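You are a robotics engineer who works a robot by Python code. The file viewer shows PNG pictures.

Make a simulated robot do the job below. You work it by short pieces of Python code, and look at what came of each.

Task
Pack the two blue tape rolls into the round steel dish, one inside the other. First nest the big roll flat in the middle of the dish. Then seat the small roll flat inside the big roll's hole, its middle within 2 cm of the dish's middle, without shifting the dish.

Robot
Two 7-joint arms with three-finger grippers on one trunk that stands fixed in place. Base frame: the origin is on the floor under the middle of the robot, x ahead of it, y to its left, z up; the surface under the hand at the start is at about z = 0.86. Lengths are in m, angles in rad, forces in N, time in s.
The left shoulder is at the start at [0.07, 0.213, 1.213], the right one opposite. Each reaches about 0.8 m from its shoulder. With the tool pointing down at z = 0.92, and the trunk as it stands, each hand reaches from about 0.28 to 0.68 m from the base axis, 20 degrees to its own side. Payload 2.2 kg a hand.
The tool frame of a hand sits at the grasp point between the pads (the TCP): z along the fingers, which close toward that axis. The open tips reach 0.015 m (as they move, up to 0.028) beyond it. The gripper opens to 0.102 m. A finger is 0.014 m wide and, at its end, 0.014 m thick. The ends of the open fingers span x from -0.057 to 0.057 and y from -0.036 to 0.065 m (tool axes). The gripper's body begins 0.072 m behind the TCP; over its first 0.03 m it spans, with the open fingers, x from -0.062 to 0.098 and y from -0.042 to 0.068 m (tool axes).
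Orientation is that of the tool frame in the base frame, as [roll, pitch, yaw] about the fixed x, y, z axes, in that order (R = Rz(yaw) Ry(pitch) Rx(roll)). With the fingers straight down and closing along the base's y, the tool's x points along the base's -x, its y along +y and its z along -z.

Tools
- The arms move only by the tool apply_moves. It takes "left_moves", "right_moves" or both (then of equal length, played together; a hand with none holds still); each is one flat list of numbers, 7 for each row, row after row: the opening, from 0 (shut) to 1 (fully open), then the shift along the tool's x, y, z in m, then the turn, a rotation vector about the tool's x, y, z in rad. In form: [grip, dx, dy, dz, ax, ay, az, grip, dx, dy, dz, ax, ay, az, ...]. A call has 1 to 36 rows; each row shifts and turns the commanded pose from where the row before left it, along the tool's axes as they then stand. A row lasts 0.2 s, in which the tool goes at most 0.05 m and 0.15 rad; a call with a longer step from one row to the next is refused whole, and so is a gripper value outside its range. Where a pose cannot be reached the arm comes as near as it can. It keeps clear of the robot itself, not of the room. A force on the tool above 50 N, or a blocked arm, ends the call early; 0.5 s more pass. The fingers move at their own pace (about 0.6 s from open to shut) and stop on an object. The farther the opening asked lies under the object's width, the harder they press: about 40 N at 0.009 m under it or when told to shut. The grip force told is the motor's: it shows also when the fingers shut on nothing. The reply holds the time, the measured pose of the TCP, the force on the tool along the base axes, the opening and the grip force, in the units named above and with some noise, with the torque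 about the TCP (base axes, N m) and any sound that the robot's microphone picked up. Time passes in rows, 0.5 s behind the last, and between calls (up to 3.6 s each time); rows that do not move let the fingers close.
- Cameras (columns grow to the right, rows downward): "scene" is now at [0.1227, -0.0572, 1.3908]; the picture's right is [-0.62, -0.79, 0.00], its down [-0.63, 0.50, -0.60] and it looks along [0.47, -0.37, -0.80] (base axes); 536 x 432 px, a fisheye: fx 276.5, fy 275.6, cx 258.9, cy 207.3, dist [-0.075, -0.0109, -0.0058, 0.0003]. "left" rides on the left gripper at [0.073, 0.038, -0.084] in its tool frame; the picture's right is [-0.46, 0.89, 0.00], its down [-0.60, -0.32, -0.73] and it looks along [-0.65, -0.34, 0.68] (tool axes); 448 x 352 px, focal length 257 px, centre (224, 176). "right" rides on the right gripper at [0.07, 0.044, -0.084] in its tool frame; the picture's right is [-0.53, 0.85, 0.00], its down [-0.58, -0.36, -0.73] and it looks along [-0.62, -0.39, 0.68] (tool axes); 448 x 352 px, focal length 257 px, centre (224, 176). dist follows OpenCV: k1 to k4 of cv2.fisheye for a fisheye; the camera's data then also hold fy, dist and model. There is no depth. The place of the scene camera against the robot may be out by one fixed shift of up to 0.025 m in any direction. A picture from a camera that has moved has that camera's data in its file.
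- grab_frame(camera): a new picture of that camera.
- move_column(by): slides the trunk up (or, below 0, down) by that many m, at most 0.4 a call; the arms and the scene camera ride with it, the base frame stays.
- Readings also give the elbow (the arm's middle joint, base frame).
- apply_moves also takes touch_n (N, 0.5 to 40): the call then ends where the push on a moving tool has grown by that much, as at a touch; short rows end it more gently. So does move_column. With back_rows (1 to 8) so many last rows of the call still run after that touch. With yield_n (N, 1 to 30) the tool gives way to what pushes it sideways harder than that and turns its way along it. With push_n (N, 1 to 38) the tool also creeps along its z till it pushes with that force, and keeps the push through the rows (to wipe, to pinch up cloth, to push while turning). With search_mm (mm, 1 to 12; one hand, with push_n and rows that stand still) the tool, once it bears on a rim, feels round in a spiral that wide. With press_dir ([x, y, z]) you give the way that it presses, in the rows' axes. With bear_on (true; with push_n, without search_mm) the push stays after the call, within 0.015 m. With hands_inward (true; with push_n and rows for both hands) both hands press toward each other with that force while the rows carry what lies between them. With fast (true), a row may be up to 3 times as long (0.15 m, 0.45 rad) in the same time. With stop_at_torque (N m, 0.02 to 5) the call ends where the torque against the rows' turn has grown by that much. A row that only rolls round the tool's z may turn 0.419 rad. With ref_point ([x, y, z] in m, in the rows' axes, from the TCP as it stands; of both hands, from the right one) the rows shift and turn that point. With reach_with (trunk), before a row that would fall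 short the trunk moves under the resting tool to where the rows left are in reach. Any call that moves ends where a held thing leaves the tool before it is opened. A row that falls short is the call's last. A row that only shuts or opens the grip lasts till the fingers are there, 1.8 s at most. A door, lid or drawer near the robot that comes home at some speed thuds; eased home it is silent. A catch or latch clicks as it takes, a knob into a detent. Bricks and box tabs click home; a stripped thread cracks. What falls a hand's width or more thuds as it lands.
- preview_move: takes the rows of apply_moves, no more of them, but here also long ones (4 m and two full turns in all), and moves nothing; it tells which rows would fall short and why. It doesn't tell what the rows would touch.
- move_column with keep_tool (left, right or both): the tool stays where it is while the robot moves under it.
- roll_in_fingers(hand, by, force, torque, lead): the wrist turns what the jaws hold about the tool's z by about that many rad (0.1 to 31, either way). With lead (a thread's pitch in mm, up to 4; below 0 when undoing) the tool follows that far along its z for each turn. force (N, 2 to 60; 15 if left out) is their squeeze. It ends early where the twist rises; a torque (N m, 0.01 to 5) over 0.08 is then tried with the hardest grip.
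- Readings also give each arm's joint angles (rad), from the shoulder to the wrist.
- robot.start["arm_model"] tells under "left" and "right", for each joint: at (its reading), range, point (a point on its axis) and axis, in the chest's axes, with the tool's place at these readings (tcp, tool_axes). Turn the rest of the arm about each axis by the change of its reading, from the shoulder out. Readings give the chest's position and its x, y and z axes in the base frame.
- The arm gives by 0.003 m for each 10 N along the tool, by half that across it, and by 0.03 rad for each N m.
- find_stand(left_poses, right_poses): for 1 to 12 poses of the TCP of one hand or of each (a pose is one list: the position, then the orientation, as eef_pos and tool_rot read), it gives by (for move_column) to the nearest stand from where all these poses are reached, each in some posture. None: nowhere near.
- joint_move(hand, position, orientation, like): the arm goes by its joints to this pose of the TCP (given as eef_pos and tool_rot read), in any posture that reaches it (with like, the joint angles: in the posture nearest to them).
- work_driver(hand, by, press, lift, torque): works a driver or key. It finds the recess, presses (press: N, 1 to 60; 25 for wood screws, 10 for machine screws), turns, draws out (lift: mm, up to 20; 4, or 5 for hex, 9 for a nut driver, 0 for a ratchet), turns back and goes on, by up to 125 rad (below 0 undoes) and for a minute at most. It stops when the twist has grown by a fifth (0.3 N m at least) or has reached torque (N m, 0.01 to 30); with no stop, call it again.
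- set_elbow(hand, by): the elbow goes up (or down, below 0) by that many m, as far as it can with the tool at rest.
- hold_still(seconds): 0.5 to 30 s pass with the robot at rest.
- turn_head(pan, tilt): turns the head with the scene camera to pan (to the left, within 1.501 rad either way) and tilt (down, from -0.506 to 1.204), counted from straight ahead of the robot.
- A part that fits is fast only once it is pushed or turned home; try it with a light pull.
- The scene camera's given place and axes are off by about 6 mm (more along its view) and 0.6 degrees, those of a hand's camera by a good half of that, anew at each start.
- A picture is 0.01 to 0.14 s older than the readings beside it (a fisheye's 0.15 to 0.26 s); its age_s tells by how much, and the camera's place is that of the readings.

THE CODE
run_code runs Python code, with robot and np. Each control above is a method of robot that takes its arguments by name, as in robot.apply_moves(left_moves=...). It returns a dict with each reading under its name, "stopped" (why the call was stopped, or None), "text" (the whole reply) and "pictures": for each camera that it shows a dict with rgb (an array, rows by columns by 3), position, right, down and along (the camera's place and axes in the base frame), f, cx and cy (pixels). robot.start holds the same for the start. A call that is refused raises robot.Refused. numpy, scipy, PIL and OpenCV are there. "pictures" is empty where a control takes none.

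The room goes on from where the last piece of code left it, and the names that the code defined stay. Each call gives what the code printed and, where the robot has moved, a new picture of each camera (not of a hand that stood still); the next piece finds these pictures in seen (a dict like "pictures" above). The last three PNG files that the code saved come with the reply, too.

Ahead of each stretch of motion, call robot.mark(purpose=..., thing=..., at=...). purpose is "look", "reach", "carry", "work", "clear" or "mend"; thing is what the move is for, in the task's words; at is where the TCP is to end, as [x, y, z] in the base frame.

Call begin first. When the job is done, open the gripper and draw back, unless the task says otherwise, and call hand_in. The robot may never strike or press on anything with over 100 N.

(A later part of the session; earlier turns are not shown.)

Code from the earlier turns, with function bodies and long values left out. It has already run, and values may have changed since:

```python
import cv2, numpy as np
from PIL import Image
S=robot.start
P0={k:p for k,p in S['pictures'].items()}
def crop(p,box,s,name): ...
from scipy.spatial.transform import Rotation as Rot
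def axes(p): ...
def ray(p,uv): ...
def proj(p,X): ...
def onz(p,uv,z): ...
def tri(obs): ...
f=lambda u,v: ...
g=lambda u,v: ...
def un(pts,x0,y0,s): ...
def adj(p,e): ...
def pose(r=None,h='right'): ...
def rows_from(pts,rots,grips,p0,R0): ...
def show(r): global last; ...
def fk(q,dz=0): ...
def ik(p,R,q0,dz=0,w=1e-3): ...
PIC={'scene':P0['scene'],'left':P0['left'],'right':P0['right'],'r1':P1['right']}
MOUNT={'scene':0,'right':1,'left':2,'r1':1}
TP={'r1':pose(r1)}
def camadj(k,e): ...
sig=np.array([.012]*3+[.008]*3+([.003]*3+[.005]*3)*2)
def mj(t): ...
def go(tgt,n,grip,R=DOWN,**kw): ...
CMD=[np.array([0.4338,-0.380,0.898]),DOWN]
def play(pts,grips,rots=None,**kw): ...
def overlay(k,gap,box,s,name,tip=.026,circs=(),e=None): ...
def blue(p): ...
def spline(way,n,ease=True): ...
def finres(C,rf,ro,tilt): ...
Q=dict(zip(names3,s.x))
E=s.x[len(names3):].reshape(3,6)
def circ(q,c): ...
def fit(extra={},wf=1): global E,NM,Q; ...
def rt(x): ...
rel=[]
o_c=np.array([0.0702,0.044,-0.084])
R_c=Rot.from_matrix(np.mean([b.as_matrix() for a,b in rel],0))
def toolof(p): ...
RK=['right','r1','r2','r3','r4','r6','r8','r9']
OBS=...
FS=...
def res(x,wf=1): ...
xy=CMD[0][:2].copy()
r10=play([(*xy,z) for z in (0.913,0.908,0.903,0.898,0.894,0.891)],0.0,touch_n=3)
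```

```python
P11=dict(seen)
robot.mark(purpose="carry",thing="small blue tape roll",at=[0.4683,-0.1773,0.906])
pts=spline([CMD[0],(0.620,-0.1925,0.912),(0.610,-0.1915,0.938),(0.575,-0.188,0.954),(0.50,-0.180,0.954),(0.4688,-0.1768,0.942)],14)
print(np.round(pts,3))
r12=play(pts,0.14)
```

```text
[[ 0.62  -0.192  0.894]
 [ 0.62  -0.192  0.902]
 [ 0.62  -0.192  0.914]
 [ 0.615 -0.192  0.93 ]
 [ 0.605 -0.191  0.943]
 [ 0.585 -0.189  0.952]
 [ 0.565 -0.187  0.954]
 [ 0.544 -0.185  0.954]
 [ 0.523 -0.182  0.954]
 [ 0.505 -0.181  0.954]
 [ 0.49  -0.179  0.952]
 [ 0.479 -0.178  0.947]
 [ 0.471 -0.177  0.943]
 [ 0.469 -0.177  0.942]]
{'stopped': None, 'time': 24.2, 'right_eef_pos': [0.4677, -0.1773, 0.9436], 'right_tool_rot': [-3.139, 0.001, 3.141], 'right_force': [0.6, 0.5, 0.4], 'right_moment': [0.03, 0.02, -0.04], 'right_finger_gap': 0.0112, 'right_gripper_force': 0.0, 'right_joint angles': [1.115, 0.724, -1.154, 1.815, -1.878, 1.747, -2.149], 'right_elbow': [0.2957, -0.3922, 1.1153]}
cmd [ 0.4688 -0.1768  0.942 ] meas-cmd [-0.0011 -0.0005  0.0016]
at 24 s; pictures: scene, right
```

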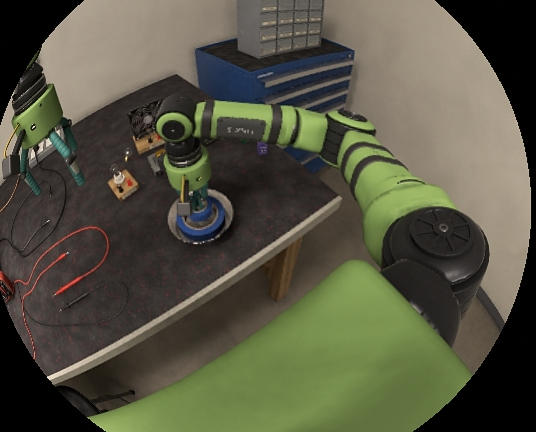

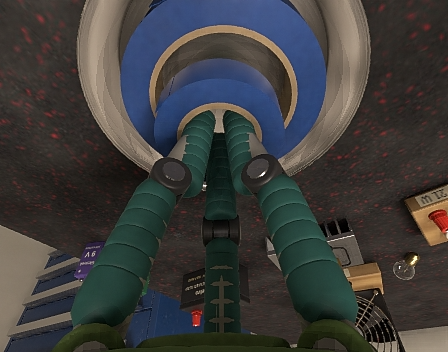

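```python
P12=dict(seen);PIC['r12']=P12['right'];MOUNT['r12']=1;TP['r12']=toolof(P12['right'])
p,R=TP['r12'];print(p.round(4))
h=p+R.apply([0,0,.015])
overlay('r12',None,(60,0,390,200),4,'a.png',circs=[(Q['dx'],Q['dy'],Q['zt']+Q['dh'],Q['dR']),(Q['px'],Q['py'],Q['pz'],Q['bRi']),(Q['px'],Q['py'],Q['pz'],Q['bRo']),(h[0],h[1],h[2],Q['sRo'])])
crop(P12['right'],(60,0,390,200),4,'b.png')
```

```text
[ 0.4673 -0.1778  0.9446]
at 24 s; pictures: a.png, b.png
```

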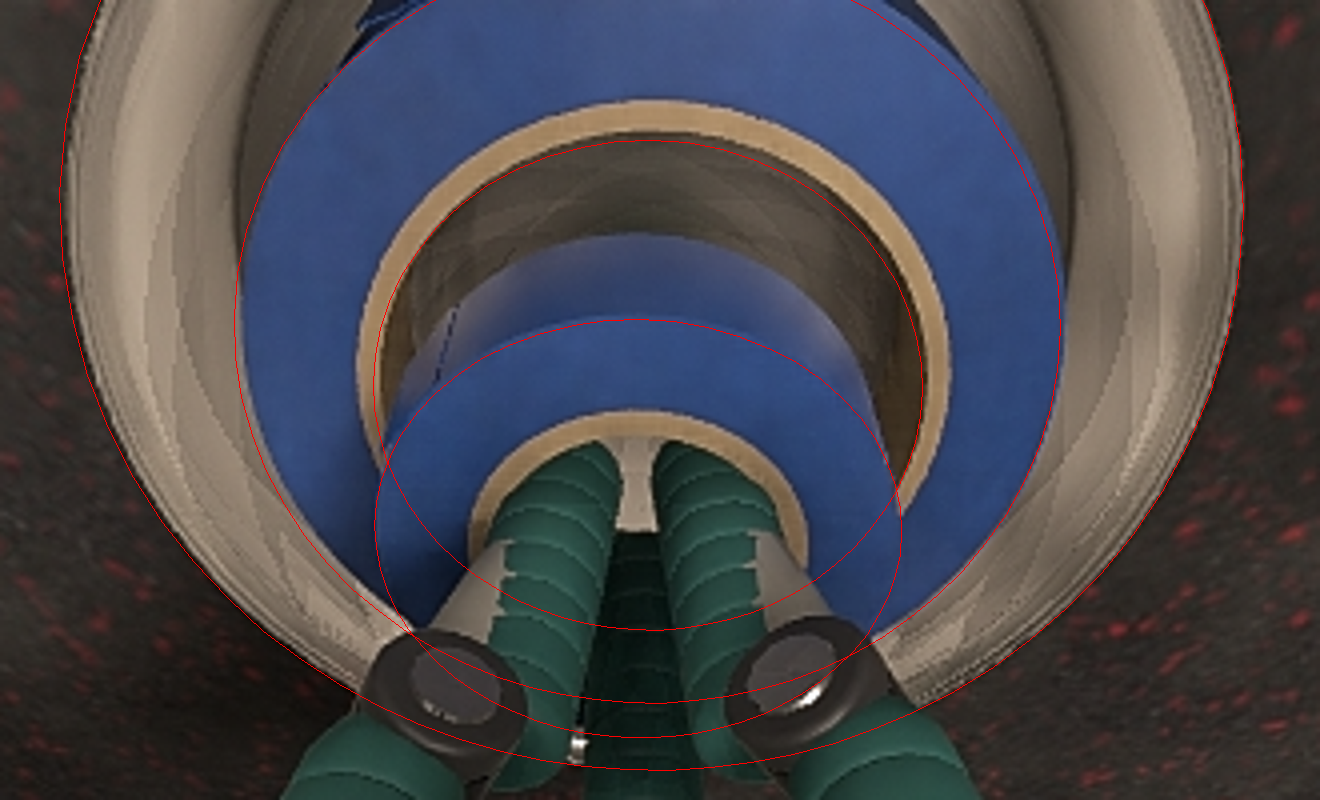

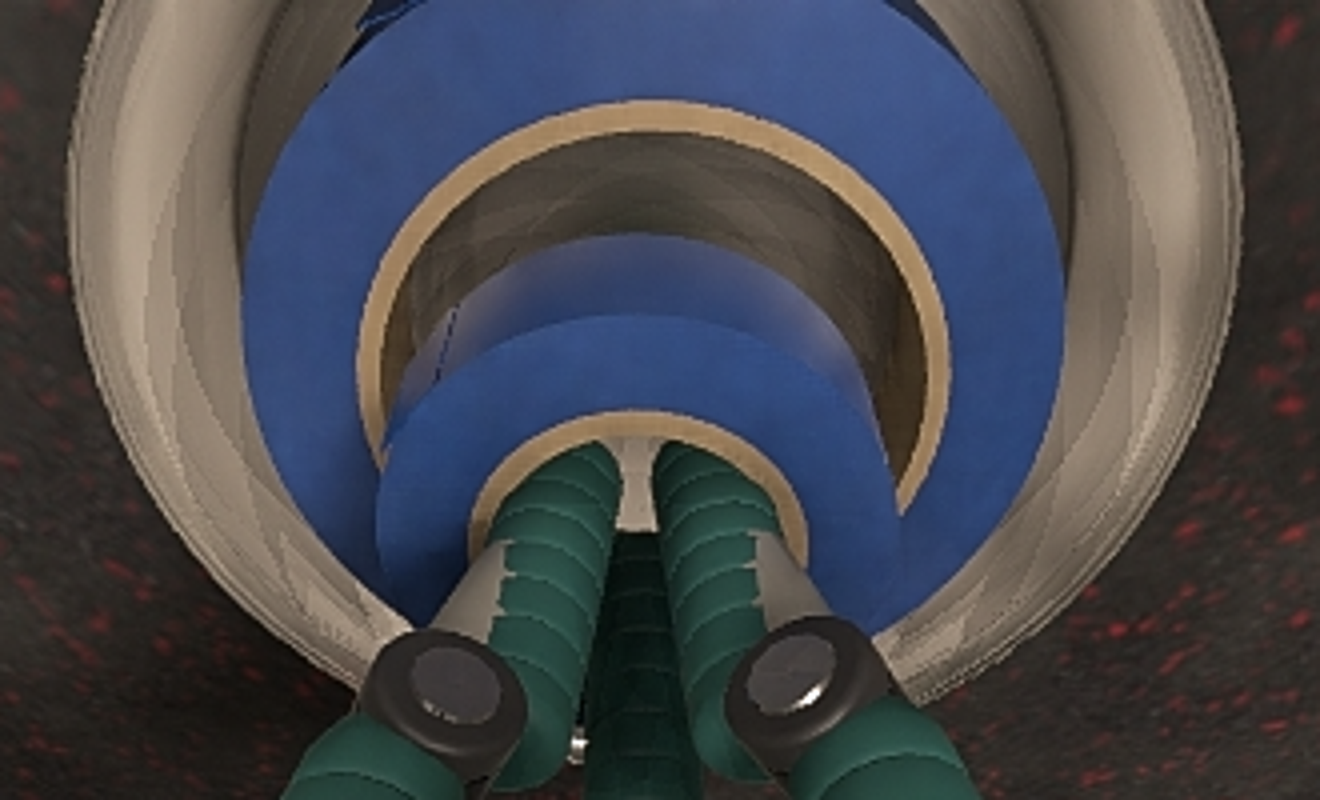

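```python
xy=CMD[0][:2]+[0.0004,0.0013]
r13=play([(*xy,z) for z in (0.939,0.932,0.924,0.917,0.912)],.14)
assert abs(r13['right_force'][2])<2.5
r14=play([(*xy,z) for z in (0.9095,0.9075,0.906,0.9045,0.9035,0.9025,0.9015)],.14,touch_n=2.2)
```

```text
{'stopped': None, 'time': 25.8, 'right_eef_pos': [0.4688, -0.1763, 0.9142], 'right_tool_rot': [-3.141, -0.001, 3.141], 'right_force': [0.9, 0.1, 0.0], 'right_moment': [-0.01, 0.0, -0.01], 'right_finger_gap': 0.0112, 'right_gripper_force': 0.0, 'right_joint angles': [1.072, 0.716, -1.185, 1.787, -1.925, 1.688, -2.164], 'right_elbow': [0.2893, -0.3912, 1.1028]}
cmd [ 0.4692 -0.1755  0.912 ] meas-cmd [-0.0004 -0.0008  0.0022]
{'stopped': "stopped in row 6 (right hand): the force on the tool changed by as much as was asked; the commanded pose now lies on the row's line, as far along as the tool got", 'time': 27.5, 'right_eef_pos': [0.4676, -0.1752, 0.9067], 'right_tool_rot': [-3.141, -0.001, 3.141], 'right_force': [-0.8, 0.3, -0.3], 'right_moment': [0.02, -0.05, 0.0], 'right_finger_gap': 0.0112, 'right_gripper_force': 0.0, 'right_joint angles': [1.059, 0.712, -1.194, 1.777, -1.939, 1.67, -2.168], 'right_elbow': [0.2914, -0.3899, 1.1015]}
cmd [ 0.4692 -0.1755  0.9015] meas-cmd [-0.0016  0.0003  0.0052]
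at 27 s; pictures: scene, right
```

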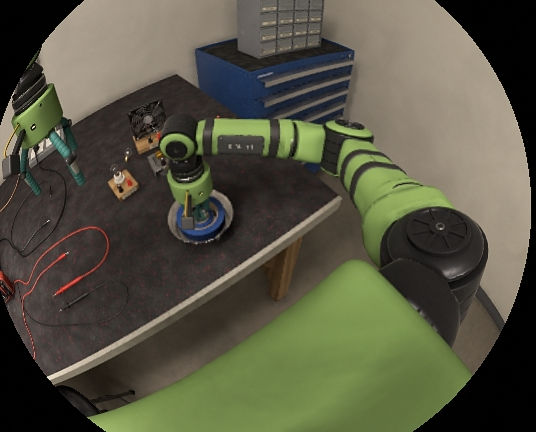

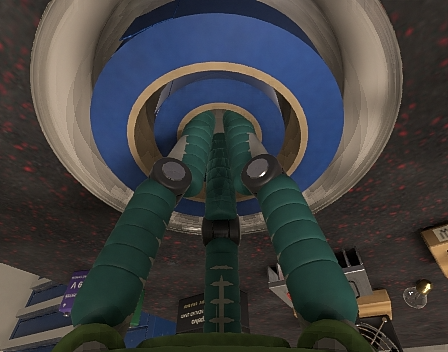

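```python
CMD[0]=np.array([*xy,0.905])
robot.mark(purpose="clear",thing="small blue tape roll",at=[0.44,-0.29,1.04])
r15=play([CMD[0].copy()],0.0)
assert r15['right_finger_gap']<0.002
pts=[(*xy,0.908),(*xy,0.915),(*xy,0.926),(*xy,0.941),(0.4685,-0.178,0.960),(0.466,-0.188,0.980),(0.461,-0.207,0.999),(0.455,-0.232,1.015),(0.449,-0.257,1.027),(0.444,-0.276,1.035),(0.441,-0.287,1.039),(0.44,-0.29,1.04)]
r16=play(pts,[0,0,0,0,0,0,1,1,1,1,1,1])
```

```text
{'stopped': None, 'time': 28.0, 'right_eef_pos': [0.4676, -0.1753, 0.9067], 'right_tool_rot': [-3.141, -0.001, 3.141], 'right_force': [-0.3, 0.4, 0.7], 'right_mean force': [-0.01, 0.34, -0.17], 'right_moment': [0.02, 0.01, 0.03], 'right_finger_gap': 0.0, 'right_gripper_force': 32.1, 'right_joint angles': [1.059, 0.712, -1.194, 1.777, -1.939, 1.67, -2.168], 'right_elbow': [0.2914, -0.3899, 1.1015]}
cmd [ 0.4692 -0.1755  0.905 ] meas-cmd [-0.0016  0.0002  0.0017]
{'stopped': None, 'time': 30.9, 'right_eef_pos': [0.4381, -0.2904, 1.0407], 'right_tool_rot': [3.14, 0.001, -3.141], 'right_force': [0.2, 0.0, 0.0], 'right_moment': [-0.03, -0.02, 0.04], 'right_finger_gap': 0.0999, 'right_gripper_force': 0.1, 'right_joint angles': [1.312, 1.082, -1.119, 1.927, -1.607, 1.82, -2.332], 'right_elbow': [0.2312, -0.4673, 1.1877]}
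cmd [ 0.44 -0.29  1.04] meas-cmd [-0.0019 -0.0004  0.0007]
at 31 s; pictures: scene, right
```

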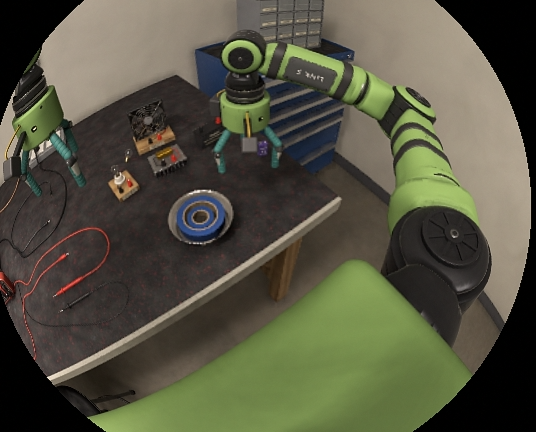

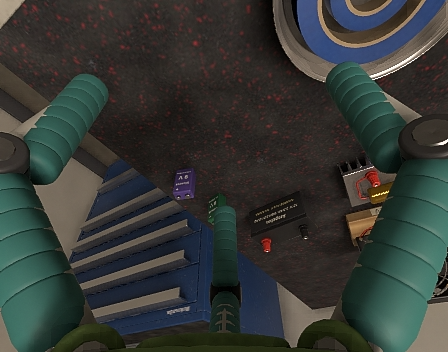

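```python
PIC['sF']=robot.grab_frame(camera='scene')['pictures']['scene'];PIC['lF']=robot.grab_frame(camera='left')['pictures']['left']
def ov(k,e,box,s,name):
    C=camadj(k,e)
    im=np.array(Image.fromarray(PIC[k]['rgb'].astype(np.uint8)).crop(box).resize(((box[2]-box[0])*s,(box[3]-box[1])*s),Image.BICUBIC))
    t=np.linspace(0,2*np.pi,40); fl=Q['pz']-Q['bh']
    for x,y,z,r in [(Q['dx'],Q['dy'],Q['zt']+Q['dh'],Q['dR']),(.468,-.176,Q['pz'],Q['bRc']),(.4676,-.1755,fl+Q['sh'],Q['sRc'])]:
        for u in (proj(C,np.c_[x+r*np.cos(t),y+r*np.sin(t),np.full(40,z)])+.5-box[:2])*s: cv2.circle(im,(int(u[0]),int(u[1])),2,(255,0,0),-1)
    Image.fromarray(im).save(name)
ov('sF',E[0],(160,175,240,255),11,'a.png');ov('lF',E[2],(20,0,170,130),6,'b.png')
Image.fromarray(np.hstack([P0['scene']['rgb'][90:260,90:310],PIC['sF']['rgb'][90:260,90:310]]).astype(np.uint8)).resize((1320,510),Image.BICUBIC).save('c.png')
```

```text
at 31 s; pictures: a.png, b.png, c.png
```

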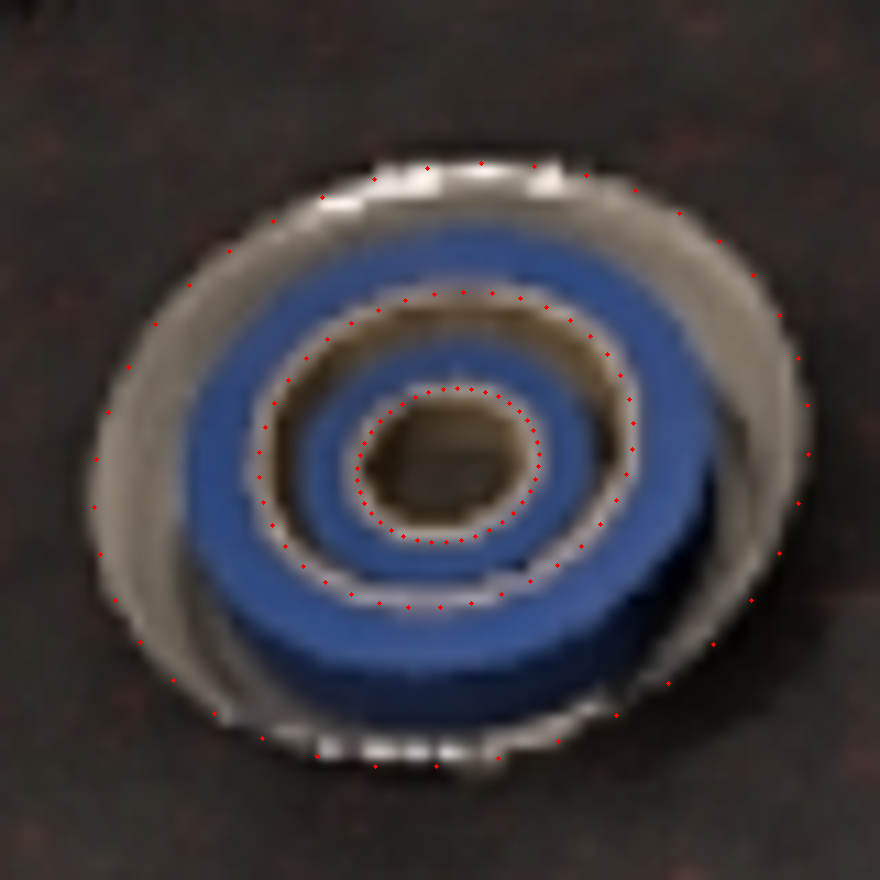

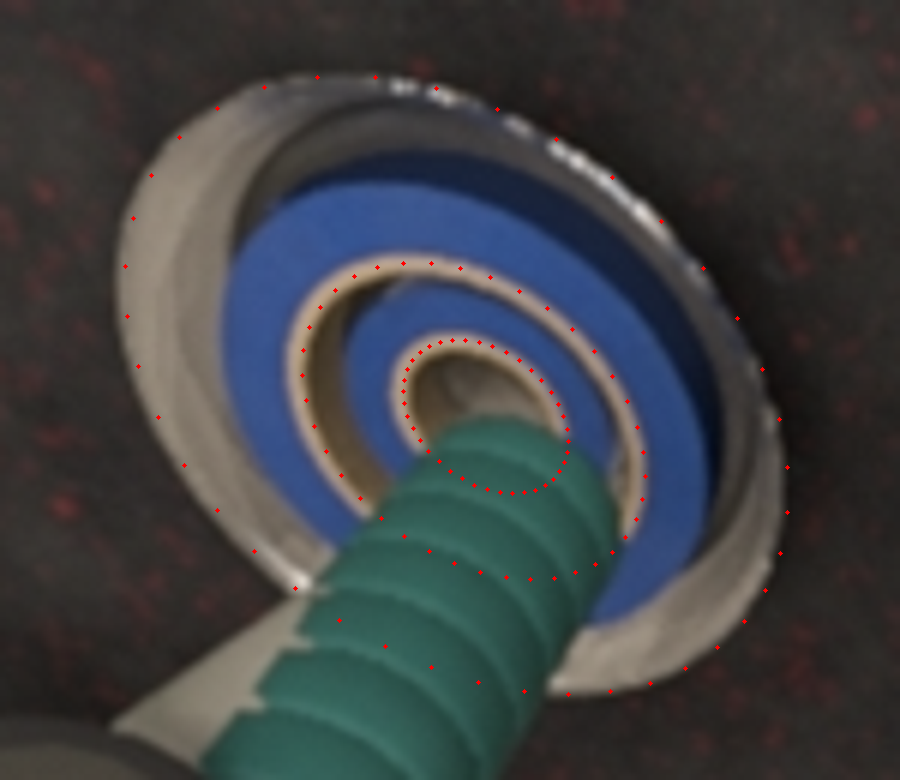

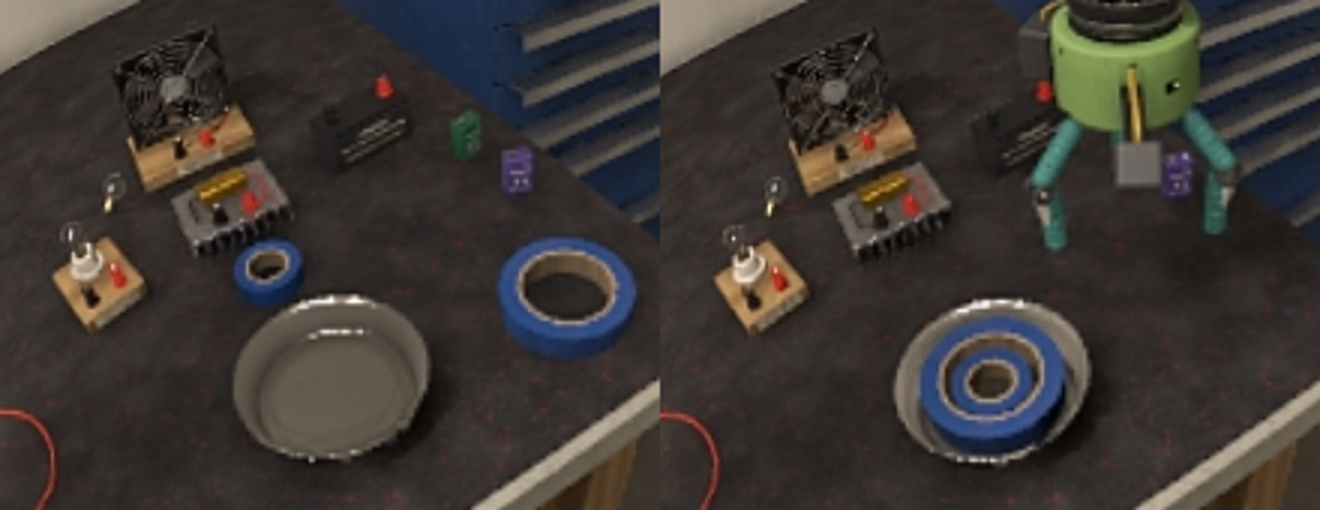

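Request:
hand_in()

```text
Handed in.
```

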